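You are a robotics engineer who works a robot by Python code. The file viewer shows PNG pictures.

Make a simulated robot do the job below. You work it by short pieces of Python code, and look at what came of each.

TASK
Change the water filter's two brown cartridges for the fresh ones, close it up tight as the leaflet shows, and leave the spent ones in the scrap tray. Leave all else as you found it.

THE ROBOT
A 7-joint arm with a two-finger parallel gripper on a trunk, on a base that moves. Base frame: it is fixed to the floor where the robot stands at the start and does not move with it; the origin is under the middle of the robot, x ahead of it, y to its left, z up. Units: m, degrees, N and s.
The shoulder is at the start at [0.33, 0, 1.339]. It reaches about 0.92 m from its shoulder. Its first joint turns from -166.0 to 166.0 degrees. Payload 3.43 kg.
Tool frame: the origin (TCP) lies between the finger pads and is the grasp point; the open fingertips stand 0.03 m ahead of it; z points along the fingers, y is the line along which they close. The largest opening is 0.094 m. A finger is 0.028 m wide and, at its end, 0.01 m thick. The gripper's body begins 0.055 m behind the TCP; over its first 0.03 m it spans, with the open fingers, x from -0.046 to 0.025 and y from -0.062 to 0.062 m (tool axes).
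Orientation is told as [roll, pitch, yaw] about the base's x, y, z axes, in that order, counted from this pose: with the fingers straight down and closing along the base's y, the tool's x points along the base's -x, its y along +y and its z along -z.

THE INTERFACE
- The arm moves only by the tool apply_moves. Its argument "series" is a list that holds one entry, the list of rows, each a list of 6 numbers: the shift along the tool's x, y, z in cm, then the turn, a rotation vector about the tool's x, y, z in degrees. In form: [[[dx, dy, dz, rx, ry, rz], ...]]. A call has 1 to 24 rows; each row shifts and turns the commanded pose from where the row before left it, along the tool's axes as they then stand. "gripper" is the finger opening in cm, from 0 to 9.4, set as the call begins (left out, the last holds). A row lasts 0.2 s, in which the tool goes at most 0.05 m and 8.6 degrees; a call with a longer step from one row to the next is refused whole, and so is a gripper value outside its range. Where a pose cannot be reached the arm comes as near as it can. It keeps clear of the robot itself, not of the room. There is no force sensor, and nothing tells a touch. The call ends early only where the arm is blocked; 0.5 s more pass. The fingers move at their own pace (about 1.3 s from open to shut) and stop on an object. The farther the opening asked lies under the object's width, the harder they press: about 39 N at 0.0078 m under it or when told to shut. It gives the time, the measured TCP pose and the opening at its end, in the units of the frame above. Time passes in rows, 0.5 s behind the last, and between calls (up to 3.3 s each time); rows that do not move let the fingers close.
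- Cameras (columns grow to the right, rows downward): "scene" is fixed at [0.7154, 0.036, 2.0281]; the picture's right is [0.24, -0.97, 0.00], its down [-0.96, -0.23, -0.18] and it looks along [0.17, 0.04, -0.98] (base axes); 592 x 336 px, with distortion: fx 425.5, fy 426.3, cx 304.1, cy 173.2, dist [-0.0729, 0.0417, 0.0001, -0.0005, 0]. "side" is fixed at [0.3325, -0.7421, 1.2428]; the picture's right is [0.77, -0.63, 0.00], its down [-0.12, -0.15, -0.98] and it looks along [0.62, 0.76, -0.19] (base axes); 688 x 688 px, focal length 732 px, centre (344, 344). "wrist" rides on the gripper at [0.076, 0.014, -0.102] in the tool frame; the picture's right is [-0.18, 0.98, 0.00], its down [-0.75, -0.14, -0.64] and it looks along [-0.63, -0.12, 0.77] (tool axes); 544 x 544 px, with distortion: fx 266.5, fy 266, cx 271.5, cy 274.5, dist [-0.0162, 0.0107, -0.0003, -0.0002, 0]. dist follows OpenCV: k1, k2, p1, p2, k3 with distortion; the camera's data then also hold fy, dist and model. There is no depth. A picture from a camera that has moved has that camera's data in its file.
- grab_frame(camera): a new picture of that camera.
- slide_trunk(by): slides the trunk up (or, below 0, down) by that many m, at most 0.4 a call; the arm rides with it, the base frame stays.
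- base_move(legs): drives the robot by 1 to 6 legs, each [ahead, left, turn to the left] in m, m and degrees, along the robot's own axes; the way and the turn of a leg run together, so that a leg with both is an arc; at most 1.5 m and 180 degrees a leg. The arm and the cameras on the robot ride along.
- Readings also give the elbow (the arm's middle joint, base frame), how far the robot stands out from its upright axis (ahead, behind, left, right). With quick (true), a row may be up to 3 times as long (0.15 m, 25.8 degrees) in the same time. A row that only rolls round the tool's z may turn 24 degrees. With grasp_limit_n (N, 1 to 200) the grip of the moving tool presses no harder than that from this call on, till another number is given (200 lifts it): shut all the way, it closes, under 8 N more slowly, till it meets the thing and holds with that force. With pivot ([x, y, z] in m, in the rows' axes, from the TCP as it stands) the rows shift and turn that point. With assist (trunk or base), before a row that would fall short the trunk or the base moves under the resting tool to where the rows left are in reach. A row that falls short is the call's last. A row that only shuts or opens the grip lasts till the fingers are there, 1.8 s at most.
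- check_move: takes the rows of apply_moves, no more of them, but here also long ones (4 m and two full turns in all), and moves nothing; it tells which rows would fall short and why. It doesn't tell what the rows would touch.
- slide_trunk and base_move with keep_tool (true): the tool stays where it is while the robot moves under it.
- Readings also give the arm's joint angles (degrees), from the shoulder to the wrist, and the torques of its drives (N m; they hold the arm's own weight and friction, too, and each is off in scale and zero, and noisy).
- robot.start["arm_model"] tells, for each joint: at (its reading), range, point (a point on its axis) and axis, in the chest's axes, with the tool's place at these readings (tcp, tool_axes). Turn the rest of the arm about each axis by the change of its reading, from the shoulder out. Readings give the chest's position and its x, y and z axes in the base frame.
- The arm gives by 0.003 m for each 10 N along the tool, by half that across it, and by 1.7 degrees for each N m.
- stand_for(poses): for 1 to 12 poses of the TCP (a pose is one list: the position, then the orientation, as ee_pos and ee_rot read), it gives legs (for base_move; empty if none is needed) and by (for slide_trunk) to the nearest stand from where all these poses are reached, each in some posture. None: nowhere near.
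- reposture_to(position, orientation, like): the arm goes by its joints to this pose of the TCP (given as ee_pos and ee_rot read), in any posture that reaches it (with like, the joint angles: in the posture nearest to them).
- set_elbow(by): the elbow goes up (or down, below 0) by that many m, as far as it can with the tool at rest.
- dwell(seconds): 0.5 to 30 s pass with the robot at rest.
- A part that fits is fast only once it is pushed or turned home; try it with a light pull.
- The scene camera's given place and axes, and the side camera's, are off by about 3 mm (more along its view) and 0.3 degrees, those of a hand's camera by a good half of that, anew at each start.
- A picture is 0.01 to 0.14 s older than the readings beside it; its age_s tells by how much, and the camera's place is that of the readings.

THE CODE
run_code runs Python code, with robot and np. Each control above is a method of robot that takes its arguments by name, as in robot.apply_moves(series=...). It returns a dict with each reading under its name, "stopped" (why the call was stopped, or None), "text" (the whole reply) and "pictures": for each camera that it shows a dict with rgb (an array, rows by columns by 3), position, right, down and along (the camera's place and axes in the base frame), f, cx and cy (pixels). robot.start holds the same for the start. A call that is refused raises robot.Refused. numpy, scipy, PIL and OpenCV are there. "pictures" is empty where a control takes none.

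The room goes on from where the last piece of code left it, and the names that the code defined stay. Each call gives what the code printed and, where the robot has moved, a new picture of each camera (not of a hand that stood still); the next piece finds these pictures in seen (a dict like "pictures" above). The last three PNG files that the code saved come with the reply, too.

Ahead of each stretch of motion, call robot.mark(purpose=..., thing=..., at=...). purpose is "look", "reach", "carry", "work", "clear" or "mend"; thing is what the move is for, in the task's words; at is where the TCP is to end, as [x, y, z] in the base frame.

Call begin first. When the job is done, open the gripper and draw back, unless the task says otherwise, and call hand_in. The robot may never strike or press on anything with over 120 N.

Request:
begin()

```text
The code runs in /workdir/runs/start0.
clock: 0.0
ee_pos: [0.5366, 0.3548, 1.1669]
ee_rot: [-0.1, -0.1, 0.0]
finger_gap: 0.0939
joint angles: [-115.1, 92.9, 87.1, 109.9, -93.7, -91.8, 5.1]
joint torques: [-0.85, 17.91, -10.25, 0.5, -1.05, 0.15, 0.07]
elbow: [0.2059, 0.3493, 1.3603]
trunk travel left (down, up): [-0.534, 0.076]
robot x, y, heading: [0.0005, -0.0004, -0.0]
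stands out: [0.583, 0.45, 0.458, 0.29]
chest position: [0.3289, 0.001, 1.3386]
chest axes: [[1.0, 0.0, -0.0001], [0.0, 1.0, -0.0002], [0.0001, 0.0002, 1.0]]
at 0 s; pictures: scene, wrist, side
```

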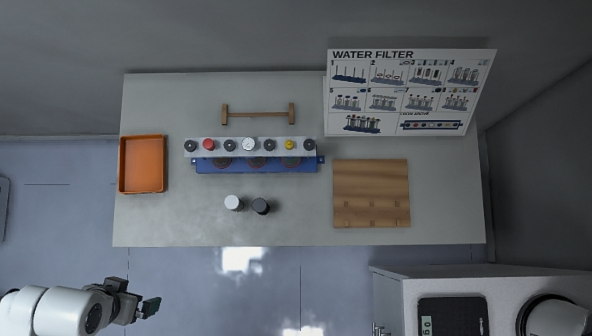

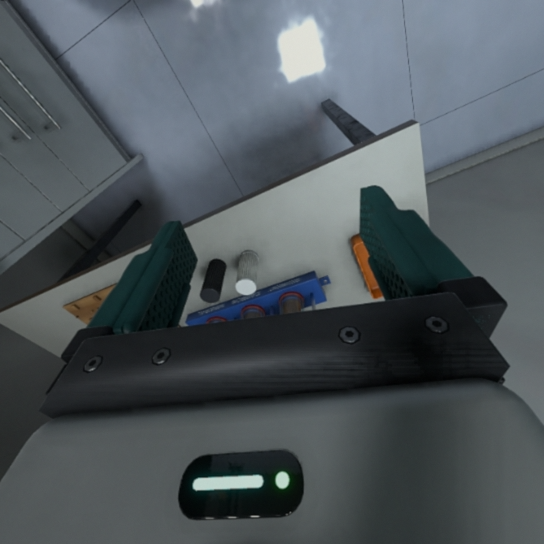

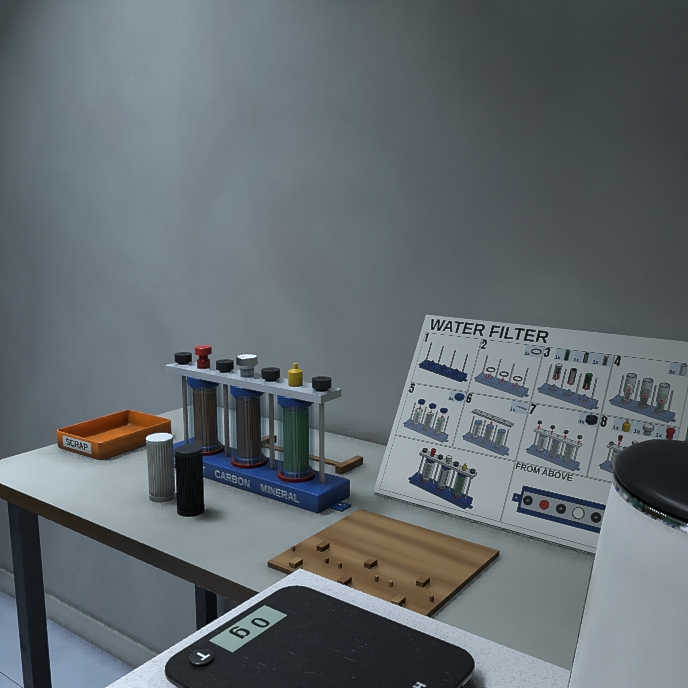

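```python
from PIL import Image
import cv2, json
S=robot.start
print(S.keys())
print(S['arm_model'])
P=S['pictures']
for k,v in P.items():
    print(k,{a:(b if a!='rgb' else b.shape) for a,b in v.items()})
def crop(img,x0,y0,x1,y1,s,name):
    c=img[y0:y1,x0:x1]
    c=cv2.resize(c,None,fx=s,fy=s,interpolation=cv2.INTER_CUBIC)
    Image.fromarray(c).save(name)
crop(P['side']['rgb'],370,300,688,560,4,'a.png')
crop(P['side']['rgb'],140,330,380,530,5,'b.png')
crop(P['scene']['rgb'],310,40,510,150,6,'c.png')
```

```text
dict_keys(['stopped', 'text', 'clock', 'ee_pos', 'ee_rot', 'finger_gap', 'joint angles', 'joint torques', 'elbow', 'trunk travel left (down, up)', 'robot x, y, heading', 'stands out', 'chest position', 'chest axes', 'pictures', 'arm_model'])
{'at': [-115.09, 92.89, 87.06, 109.86, -93.73, -91.78, 5.08], 'range': [[-164.0, 164.0], [-66.0, 124.0], [-147.0, 147.0], [2.0, 147.0], [-164.0, 164.0], [-115.0, 115.0], [-172.0, 172.0]], 'point': [[-0.0001, -0.0002, 0.1002], [-0.0001, -0.0002, 0.0002], [-0.0473, 0.1005, 0.0059], [-0.1233, 0.3511, 0.0209], [-0.0219, 0.3978, 0.0266], [0.2066, 0.3533, 0.0336], [0.2066, 0.3533, -0.0364]], 'axis': [[0.0001, 0.0002, -1.0], [0.9056, 0.4241, 0.0002], [-0.4236, 0.9045, 0.0505], [0.0252, 0.0675, -0.9974], [0.9956, 0.0888, 0.0312], [0.0889, -0.996, 0.0001], [0.0, -0.0001, -1.0]], 'slides': [False, False, False, False, False, False, False], 'tcp': [0.2066, 0.3533, -0.1714], 'tool_axes': [[-1.0, -0.0003, 0.0], [-0.0003, 1.0, -0.0001], [0.0, -0.0001, -1.0]]}
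scene {'position': array([0.7154, 0.036 , 2.0281]), 'right': array([ 0.2351, -0.972 ,  0.    ]), 'down': array([-0.9567, -0.2314, -0.1766]), 'along': array([ 0.1716,  0.0415, -0.9843]), 'f': 425.5, 'cx': 304.1, 'cy': 173.2, 'fy': 426.3, 'dist': array([-0.0729,  0.0417,  0.0001, -0.0005,  0.    ]), 'model': 'radial', 'age_s': 0.142, 'rgb': (336, 592, 3)}
wrist {'position': array([0.4598, 0.3679, 1.2683]), 'right': array([ 0.1841,  0.9829, -0.0012]), 'down': array([ 0.7544, -0.1406,  0.6411]), 'along': array([ 0.6299, -0.119 , -0.7675]), 'f': 266.5, 'cx': 271.5, 'cy': 274.5, 'fy': 266.0, 'dist': array([-0.0162,  0.0107, -0.0003, -0.0002,  0.    ]), 'model': 'radial', 'age_s': 0.133, 'rgb': (544, 544, 3)}
side {'position': array([ 0.3325, -0.7421,  1.2428]), 'right': array([ 0.7738, -0.6335,  0.    ]), 'down': array([-0.1206, -0.1473, -0.9817]), 'along': array([ 0.6219,  0.7596, -0.1903]), 'f': 731.7, 'cx': 344.0, 'cy': 344.0, 'age_s': 0.126, 'rgb': (688, 688, 3)}
at 0 s; pictures: a.png, b.png, c.png
```

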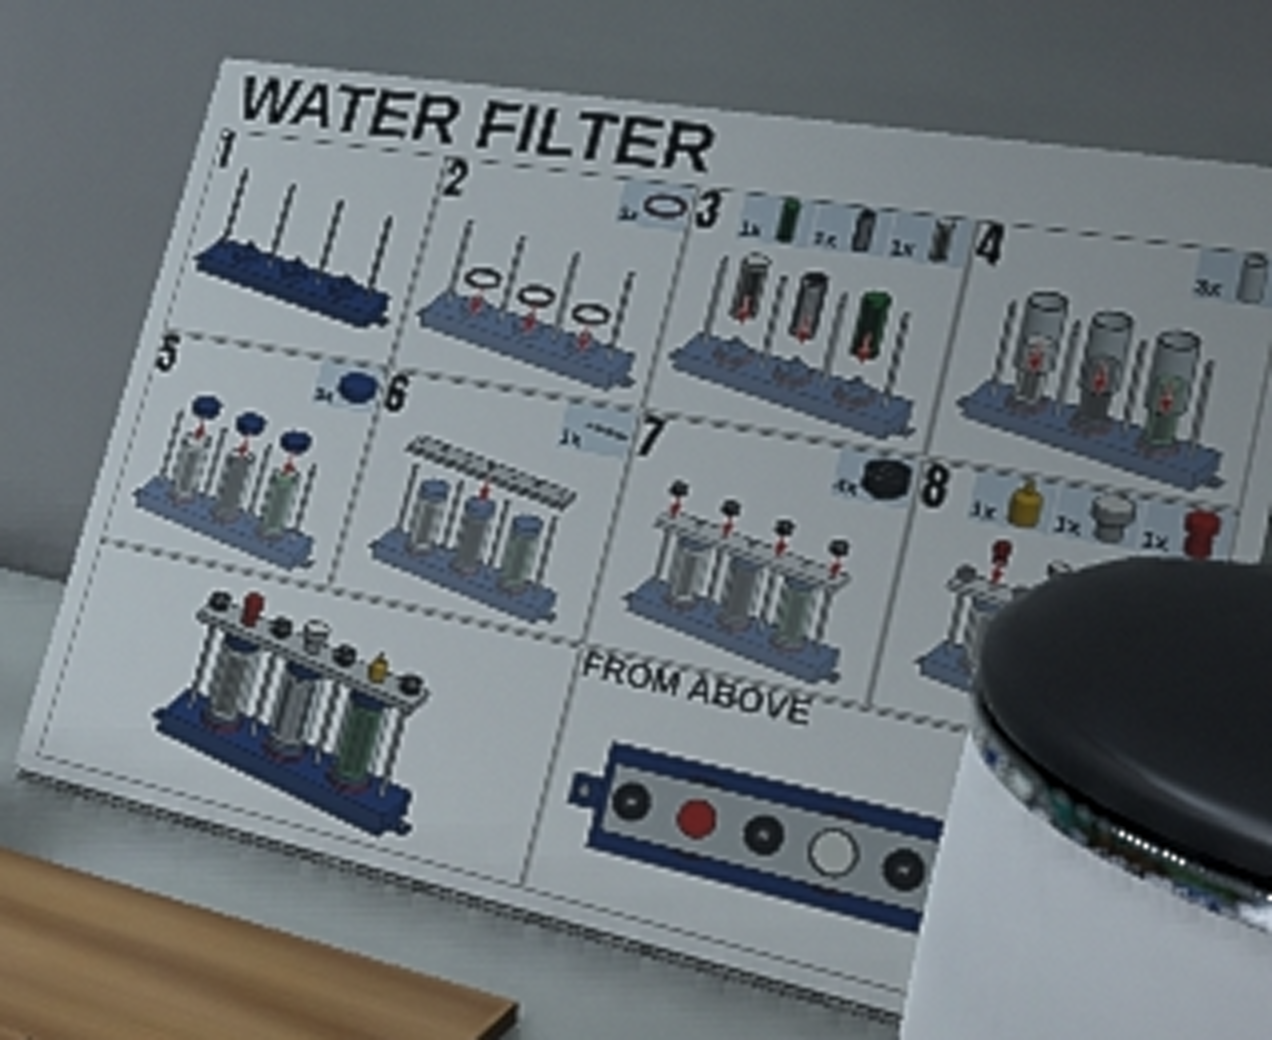

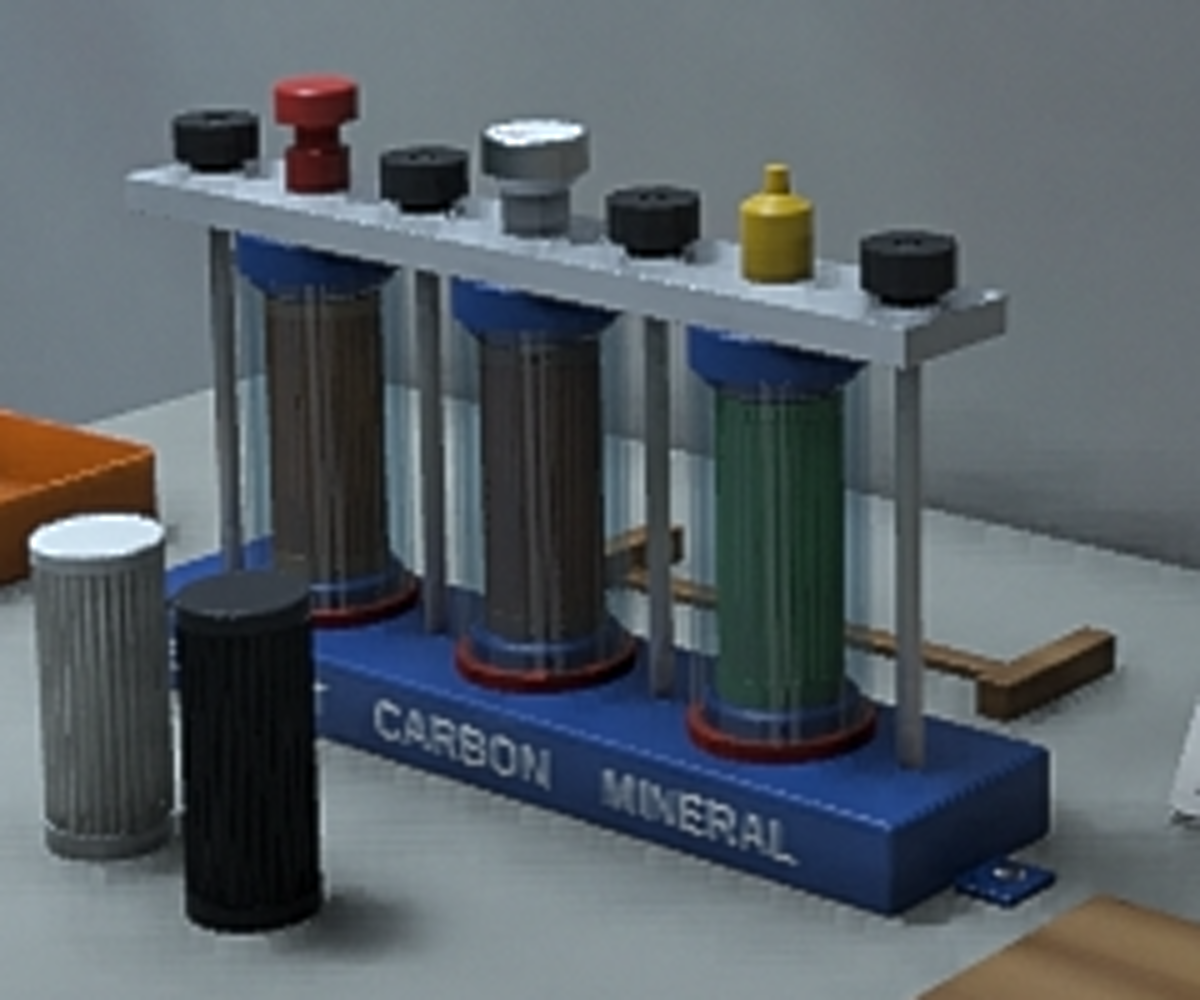

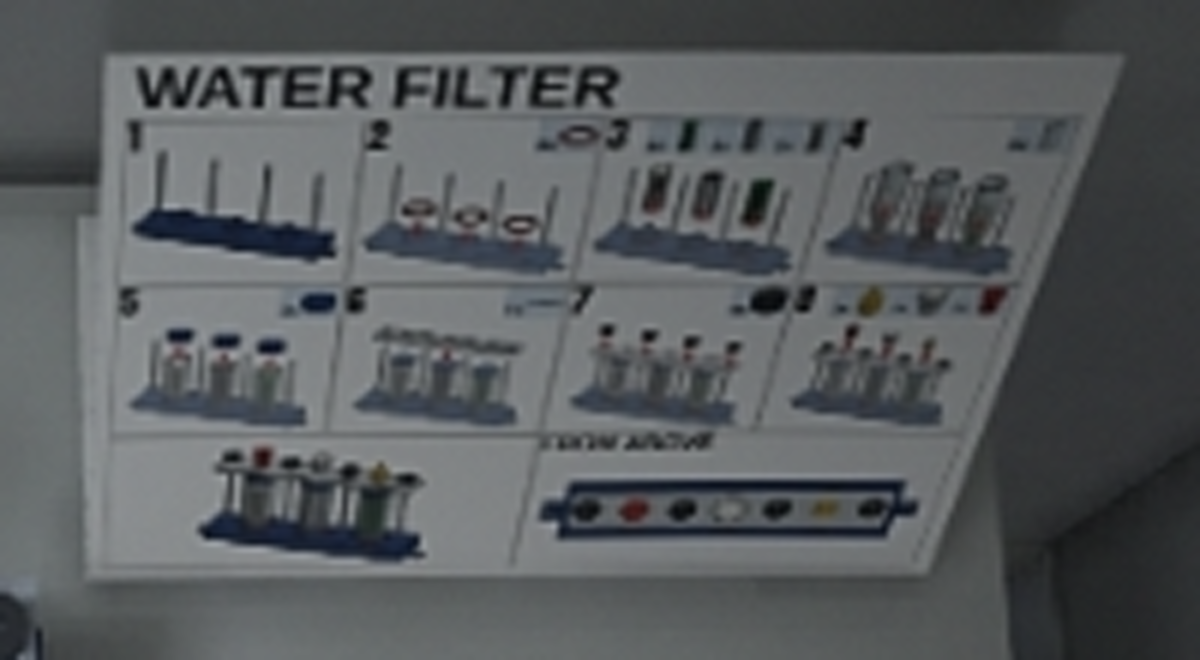

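```python
crop(P['scene']['rgb'],105,90,345,240,5,'a.png')
crop(P['scene']['rgb'],315,145,425,240,9,'b.png')
crop(P['side']['rgb'],255,495,510,630,5,'c.png')
```

```text
at 0 s; pictures: a.png, b.png, c.png
```

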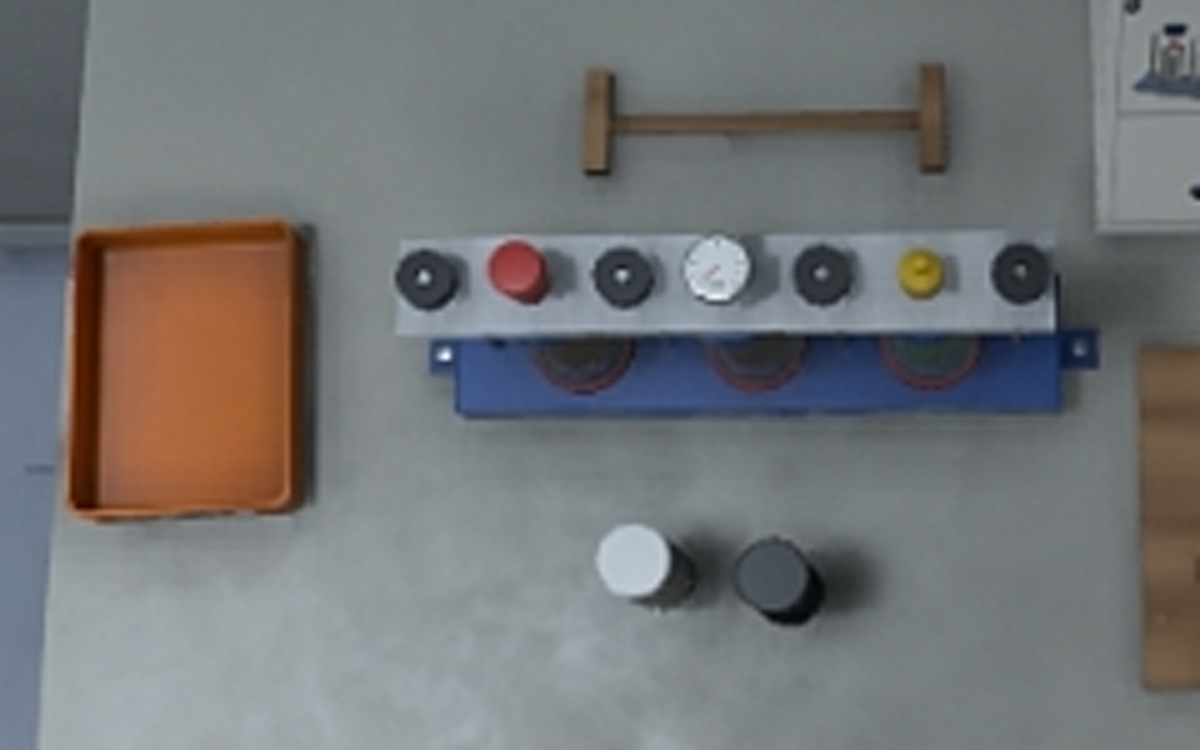

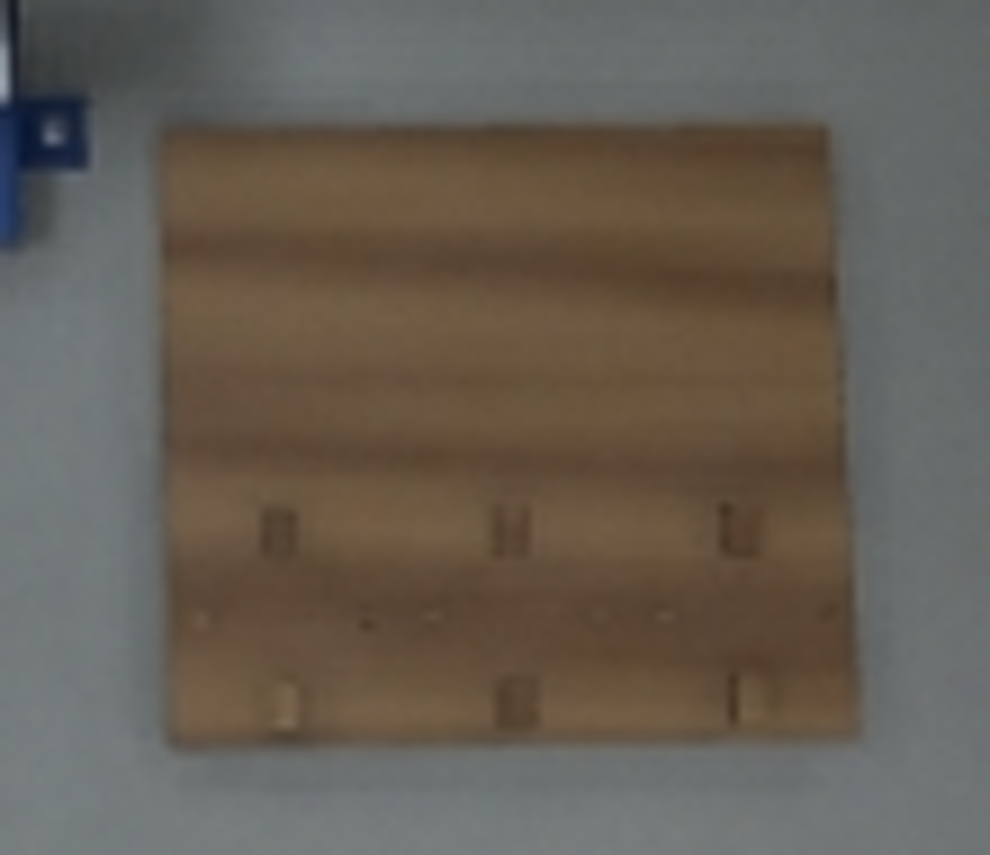

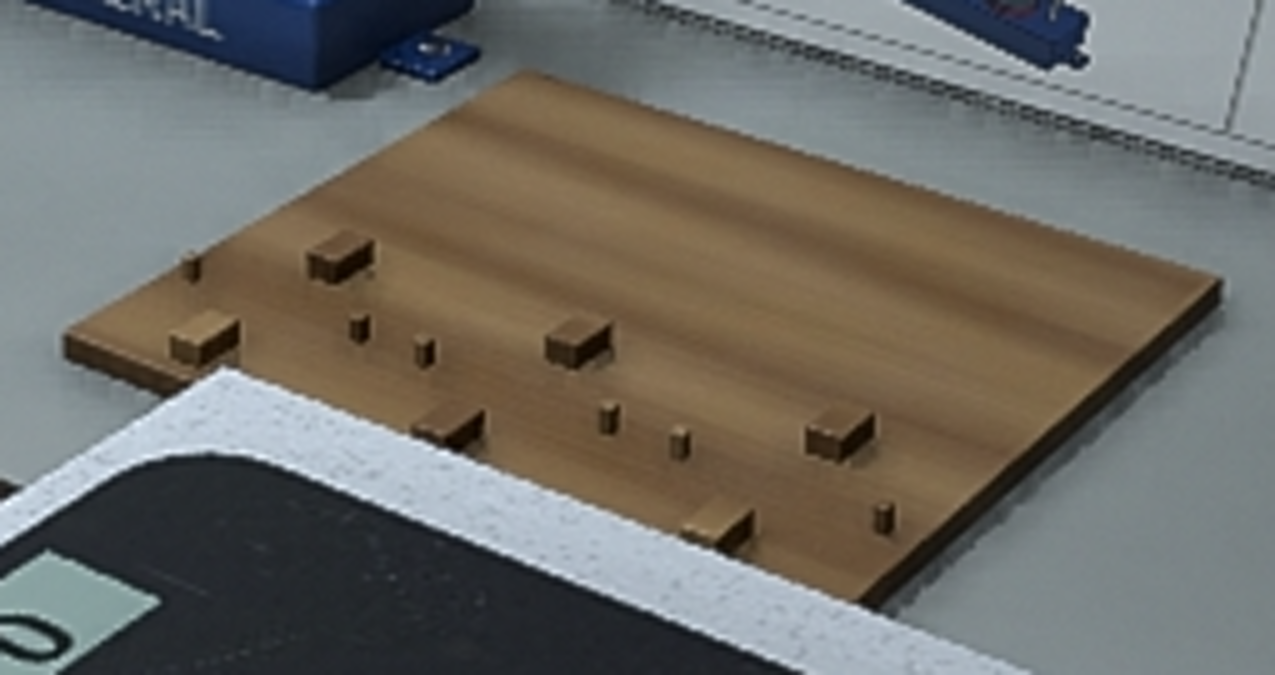

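```python
from scipy.spatial.transform import Rotation as Rot
def Kof(c):
    return np.array([[c['f'],0,c['cx']],[0,c.get('fy',c['f']),c['cy']],[0,0,1.]]), np.array(c.get('dist',np.zeros(5)),float)
def ray(c,u,v):
    K,d=Kof(c)
    p=cv2.undistortPoints(np.array([[[u,v]]],float),K,d)[0,0]
    r=p[0]*np.array(c['right'])+p[1]*np.array(c['down'])+np.array(c['along'])
    return np.array(c['position']),r/np.linalg.norm(r)
def proj(c,X):
    K,d=Kof(c)
    X=np.atleast_2d(np.array(X,float))-np.array(c['position'])
    Y=np.stack([X@c['right'],X@c['down'],X@c['along']],1)
    return cv2.projectPoints(Y,np.zeros(3),np.zeros(3),K,d)[0][:,0]
def onz(c,u,v,z):
    o,r=ray(c,u,v); return o+r*(z-o[2])/r[2]
def tri(*obs):
    A=np.zeros((3,3));b=np.zeros(3);L=[]
    for c,u,v in obs:
        o,r=ray(c,u,v);M=np.eye(3)-np.outer(r,r);A+=M;b+=M@o;L.append((o,M))
    X=np.linalg.solve(A,b)
    return X,[round(float(np.linalg.norm(M@(X-o))),4) for o,M in L]
np.set_printoptions(precision=4,suppress=True,linewidth=150)
sc,sd=P['scene'],P['side']
def A_(x,y): return (sc,105+(x+.5)/5-.5,90+(y+.5)/5-.5)
def B_(x,y): return (sd,140+(x+.5)/5-.5,330+(y+.5)/5-.5)
pts={'n1':(A_(426,278),B_(216,118)),'n2':(A_(623,275),B_(425,153)),'n3':(A_(822,272),B_(653,193)),'n4':(A_(1021,271),B_(909,238)),
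'red':(A_(517,268),B_(316,84)),'gauge':(A_(717,269),B_(535,130)),'yel':(A_(921,268),B_(777,167)),
'white':(A_(633,561),B_(97,537)),'black':(A_(772,575),B_(244,592)),
'barFR':(A_(1055,332),B_(907,333)),'barBR':(A_(1054,231),B_(1005,294)),'barFL':(A_(396,335),B_(128,178)),
'baseFR':(A_(1061,409),B_(892,829)),'screw':(A_(1080,348),B_(1008,873)),
'restFR':(A_(944,168),B_(1007,684)),'restBR':(A_(943,65),B_(1115,638)),}
for k,v in pts.items(): print(k,*tri(*v))
def C_(x,y): return (sc,315+(x+.5)/9-.5,145+(y+.5)/9-.5)
def D_(x,y): return (sd,255+(x+.5)/5-.5,495+(y+.5)/5-.5)
for k,v in {'bFL':(C_(170,742),D_(64,335)),'bBL':(C_(163,128),D_(526,70)),'bBR':(C_(828,125),D_(1222,279))}.items(): print(k,*tri(*v))
print(tri((sc,113,246),(sd,-5,480)))
```

```text
n1 [0.8964 0.3777 0.9897] [0.0021, 0.0021]
n2 [0.9212 0.2808 0.9904] [0.0019, 0.0019]
n3 [0.9458 0.184  0.9907] [0.0022, 0.0022]
n4 [0.9703 0.0868 0.9908] [0.0016, 0.0016]
red [0.9088 0.3291 1.0075] [0.0021, 0.0021]
gauge [0.9328 0.2326 1.0043] [0.0013, 0.0013]
yel [0.9567 0.1343 1.0059] [0.0014, 0.0014]
white [0.7899 0.2565 0.8933] [0.0019, 0.0019]
black [0.8003 0.1819 0.8935] [0.0019, 0.0019]
barFR [0.9495 0.0628 0.9703] [0.0004, 0.0004]
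barBR [0.9991 0.0765 0.9714] [0.0023, 0.0023]
barFL [0.8681 0.3902 0.9705] [0.0013, 0.0013]
baseFR [0.9372 0.0534 0.8262] [0.0017, 0.0017]
screw [0.9795 0.0515 0.8018] [0.0021, 0.0021]
restFR [1.0641 0.1551 0.8113] [0.0028, 0.0028]
restBR [1.1267 0.1717 0.8087] [0.0034, 0.0034]
bFL [ 0.795  -0.0297  0.8031] [0.0021, 0.0021]
bBL [0.988  0.0177 0.8041] [0.0028, 0.0028]
bBR [ 1.0411 -0.1946  0.8042] [0.0023, 0.0023]
(array([0.608 , 0.5783, 0.773 ]), [0.0187, 0.0187])
at 0 s; pictures: none, as the robot has not moved
```

```python
print('counter corner',tri((sc,403,279),(sd,301,568)))
zt=0.797
for n,(u,v) in {'tFL':(113,246),'tFR':(485,242),'tBL':(124,73),'tBR':(474,70)}.items(): print(n,onz(sc,u,v,zt))
print('cab floor',onz(sc,370,266,0.05),onz(sc,373,336,0.05))
print('tray',tri(A_(297,510),(sd,99,445)),tri(A_(295,222),(sd,170,420)),tri(A_(72,517),(sd,57,430)),tri(A_(77,232),(sd,128,411)))
print('leaflet',tri((sc,327,49),(sd,426,315)),tri((sc,324,136),(sd,374,493)))
fr=[robot.grab_frame(camera='side') for i in range(12)]
print(fr[0].keys(), fr[0]['text'])
ims=[f['pictures']['side']['rgb'].astype(float) for f in fr]
print(np.abs(ims[0]-ims[1]).mean())
avg=np.mean(ims,0)
def enh(a,g=0.7):
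    a=np.clip(a/255.,0,1)**g
    return (a*255).astype(np.uint8)
crop(enh(avg),520,400,688,480,8,'a.png')
crop(enh(avg),160,338,350,420,7,'b.png')
crop(enh(avg),525,340,688,420,8,'c.png')
```

```text
counter corner (array([ 0.7011, -0.2296,  0.908 ]), [0.0006, 0.0006])
tFL [0.5926 0.5749 0.797 ]
tFR [ 0.8569 -0.469   0.797 ]
tBL [1.106  0.7079 0.797 ]
tBR [ 1.3722 -0.3509  0.797 ]
cab floor [ 0.7132 -0.2743  0.05  ] [ 0.4156 -0.3535  0.05  ]
tray (array([0.7753, 0.4651, 0.8287]), [0.0033, 0.0033]) (array([0.936 , 0.5159, 0.8313]), [0.005, 0.005]) (array([0.7423, 0.5891, 0.8318]), [0.001, 0.001]) (array([0.9028, 0.6421, 0.8267]), [0.0028, 0.0028])
leaflet (array([1.1961, 0.096 , 1.0604]), [0.0019, 0.0019]) (array([1.051 , 0.058 , 0.7988]), [0.0025, 0.0025])
dict_keys(['stopped', 'text', 'taken', 'pictures']) taken
0.819531531683793
at 0 s; pictures: a.png, b.png, c.png
```

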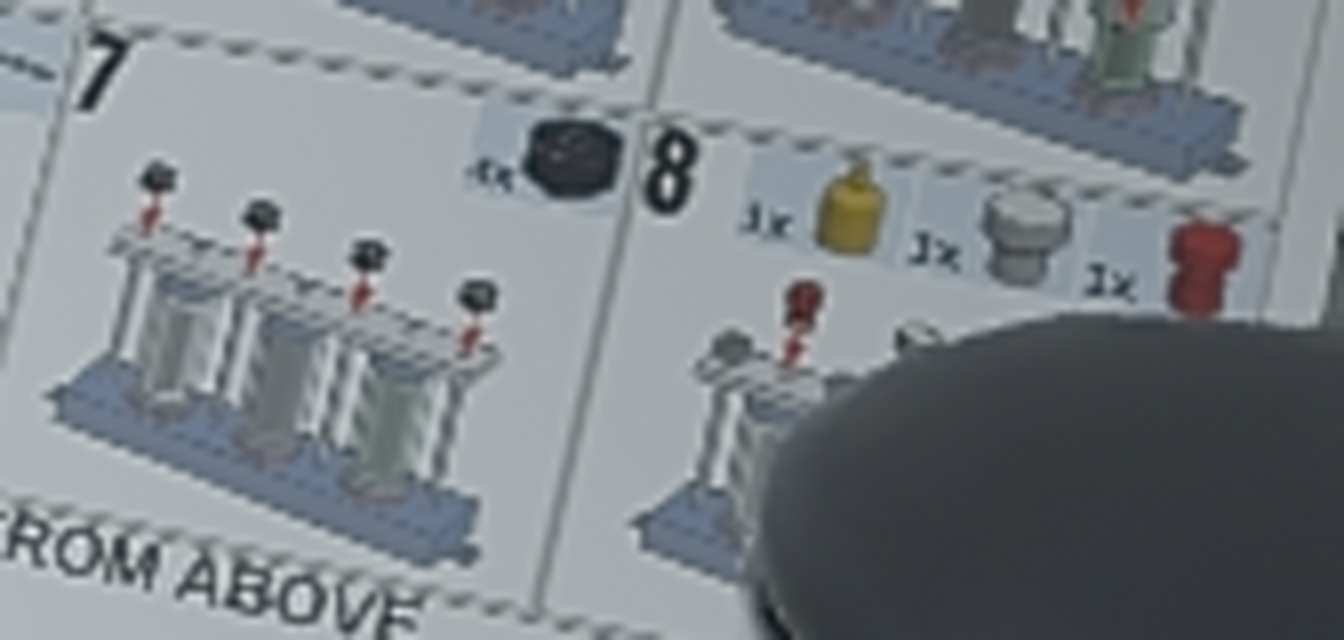

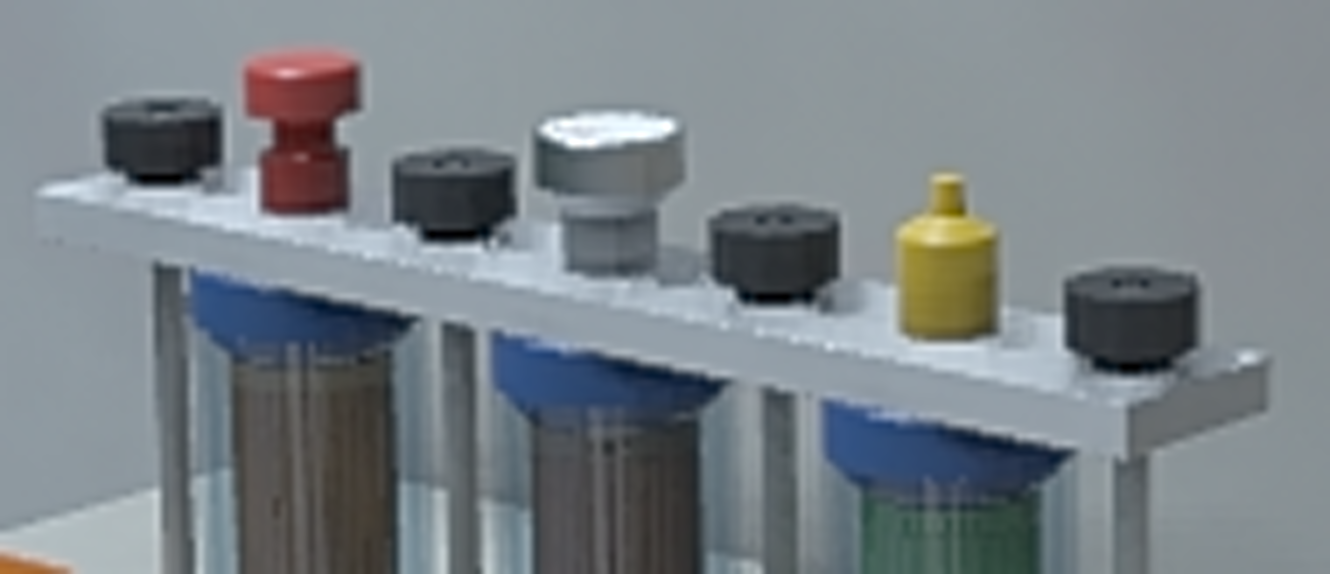

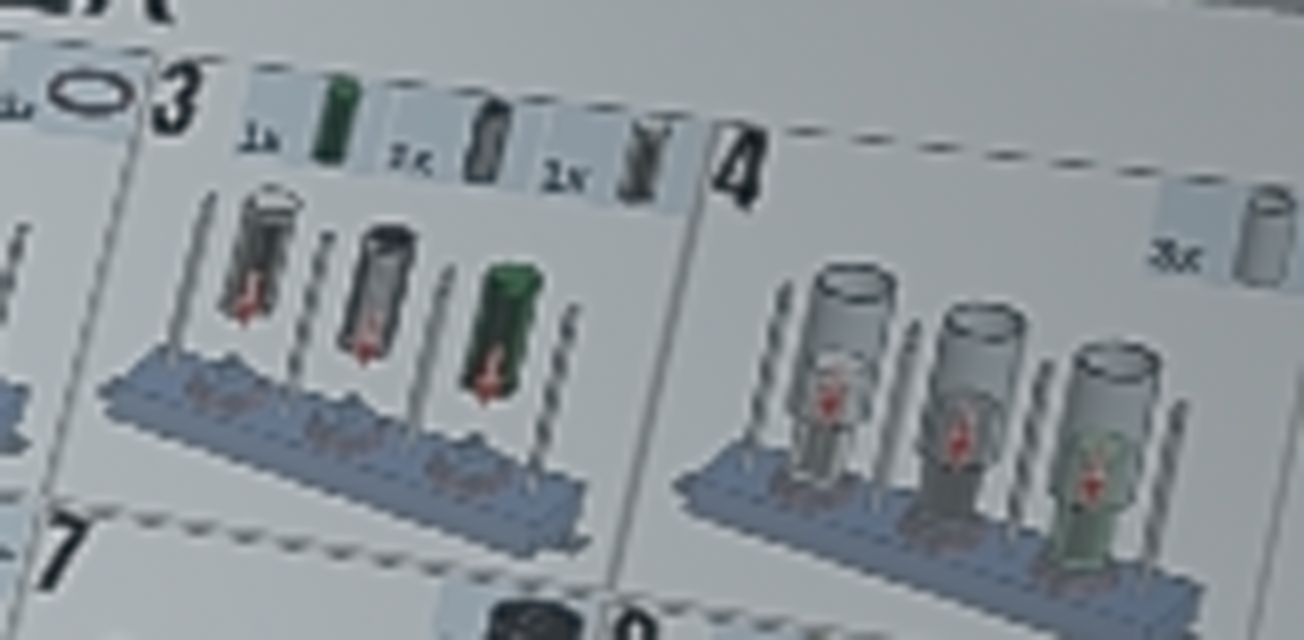

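```python
crop(enh(avg),395,380,545,455,9,'a.png')
crop(enh(avg),410,335,545,405,9,'b.png')
crop(enh(avg),185,370,335,495,8,'c.png')
```

```text
at 0 s; pictures: a.png, b.png, c.png
```

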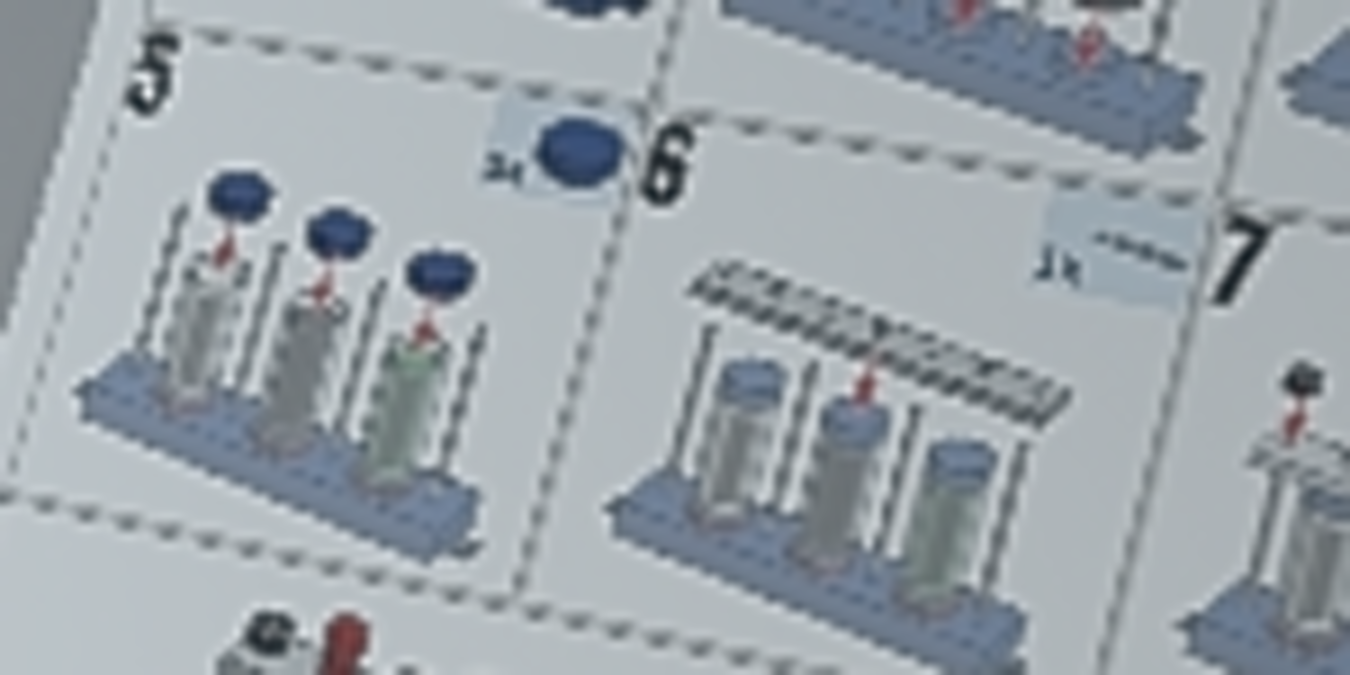

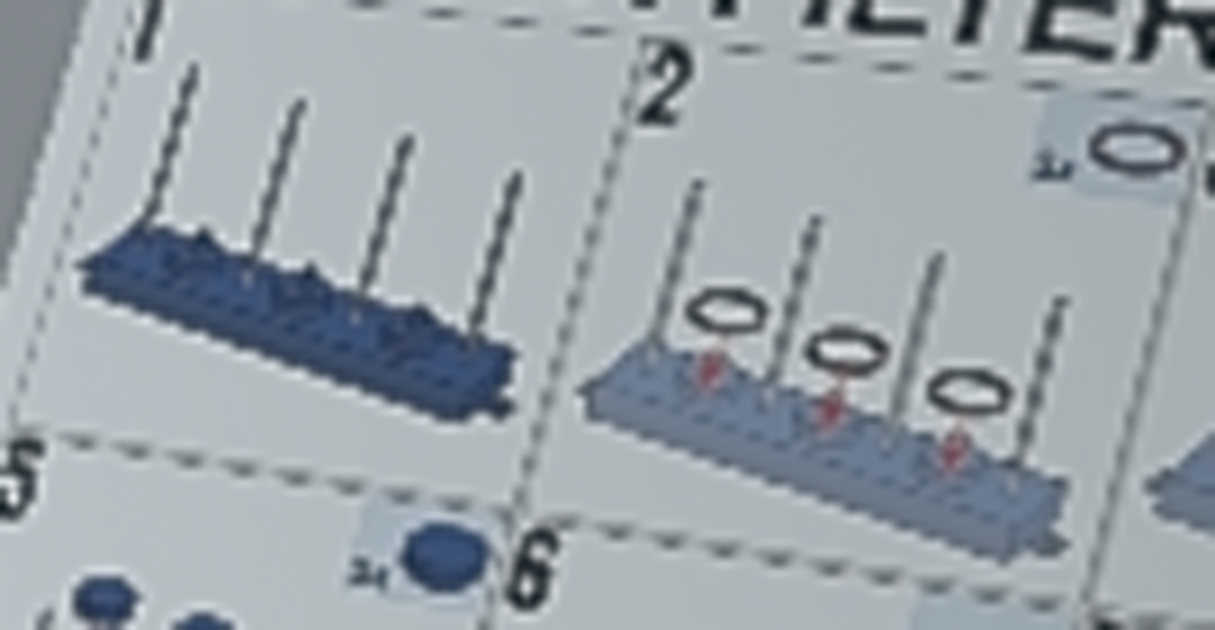

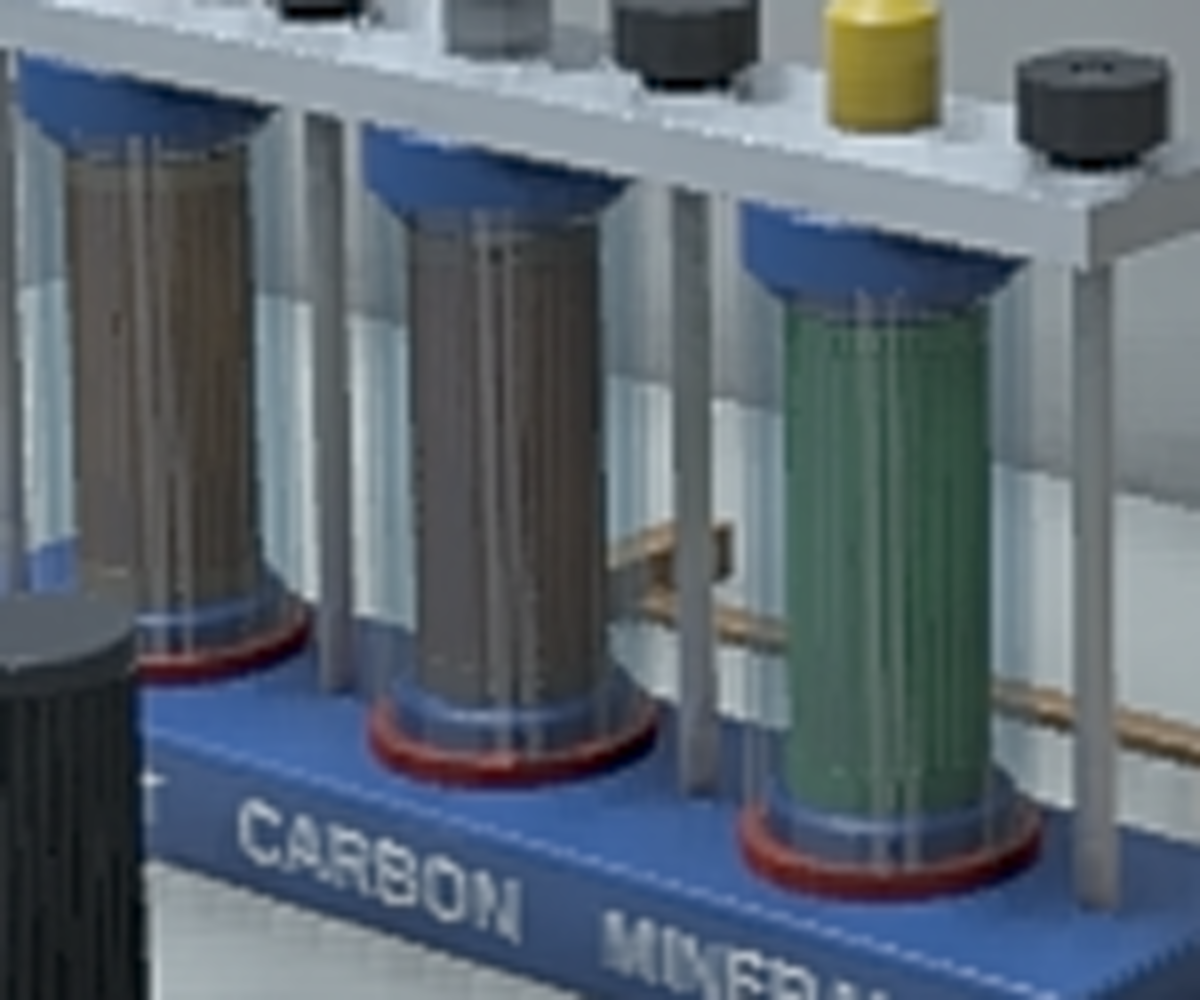

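```python
crop(enh(P['wrist']['rgb'].astype(float),0.55),330,170,520,350,6,'a.png')
crop(enh(P['wrist']['rgb'].astype(float),0.55),50,200,240,380,6,'b.png')
crop(enh(P['scene']['rgb'].astype(float),0.6),80,265,180,336,10,'c.png')
O=np.array([0.9335,0.2323,0]); TH=14.25
def ax(th): 
    t=np.radians(th); return np.array([np.cos(t),np.sin(t),0]),np.array([-np.sin(t),np.cos(t),0])
EA,EB=ax(TH)
def W(a,b,z): return O+a*EA+b*EB+np.array([0,0,z])
def F(X): X=np.array(X)-O; return np.array([X@EA,X@EB,X[2]])
for n,X in {'rest':onz(*A_(598,120),0.81),'rest2':onz(*A_(932,117),0.81),'tray':[0.839,0.553,0.83],'white':[0.7899,0.2565,0.8933],'black':[0.8003,0.1819,0.8935],'bFL':[0.795,-0.0297,0.8031],'bBR':[1.0411,-0.1946,0.8042]}.items(): print(n,F(X))
poses=[list(W(*p))+[0,0,TH] for p in [(0.15,-0.02,0.84),(0,0.15,1.13),(0,-0.15,1.0),(-0.14,0,0.86),(0,0.33,0.87),(-0.06,-0.33,0.83),(0,0.1,0.9)]]
print(robot.stand_for(poses=[[float(x) for x in p] for p in poses]))
```

```text
rest [0.1425 0.0981 0.81  ]
rest2 [ 0.1416 -0.102   0.81  ]
tray [-0.0127  0.3341  0.83  ]
white [-0.1332  0.0588  0.8933]
black [-0.1415 -0.0161  0.8935]
bFL [-0.1987 -0.2198  0.8031]
bBR [-0.0008 -0.4403  0.8042]
{'stopped': None, 'text': 'legs: [[0.225, 0.15, 0.0]]\nby: -0.1', 'legs': [[0.225, 0.15, 0.0]], 'by': -0.1, 'pictures': {}}
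at 0 s; pictures: scene, wrist, side, a.png, b.png, c.png
```

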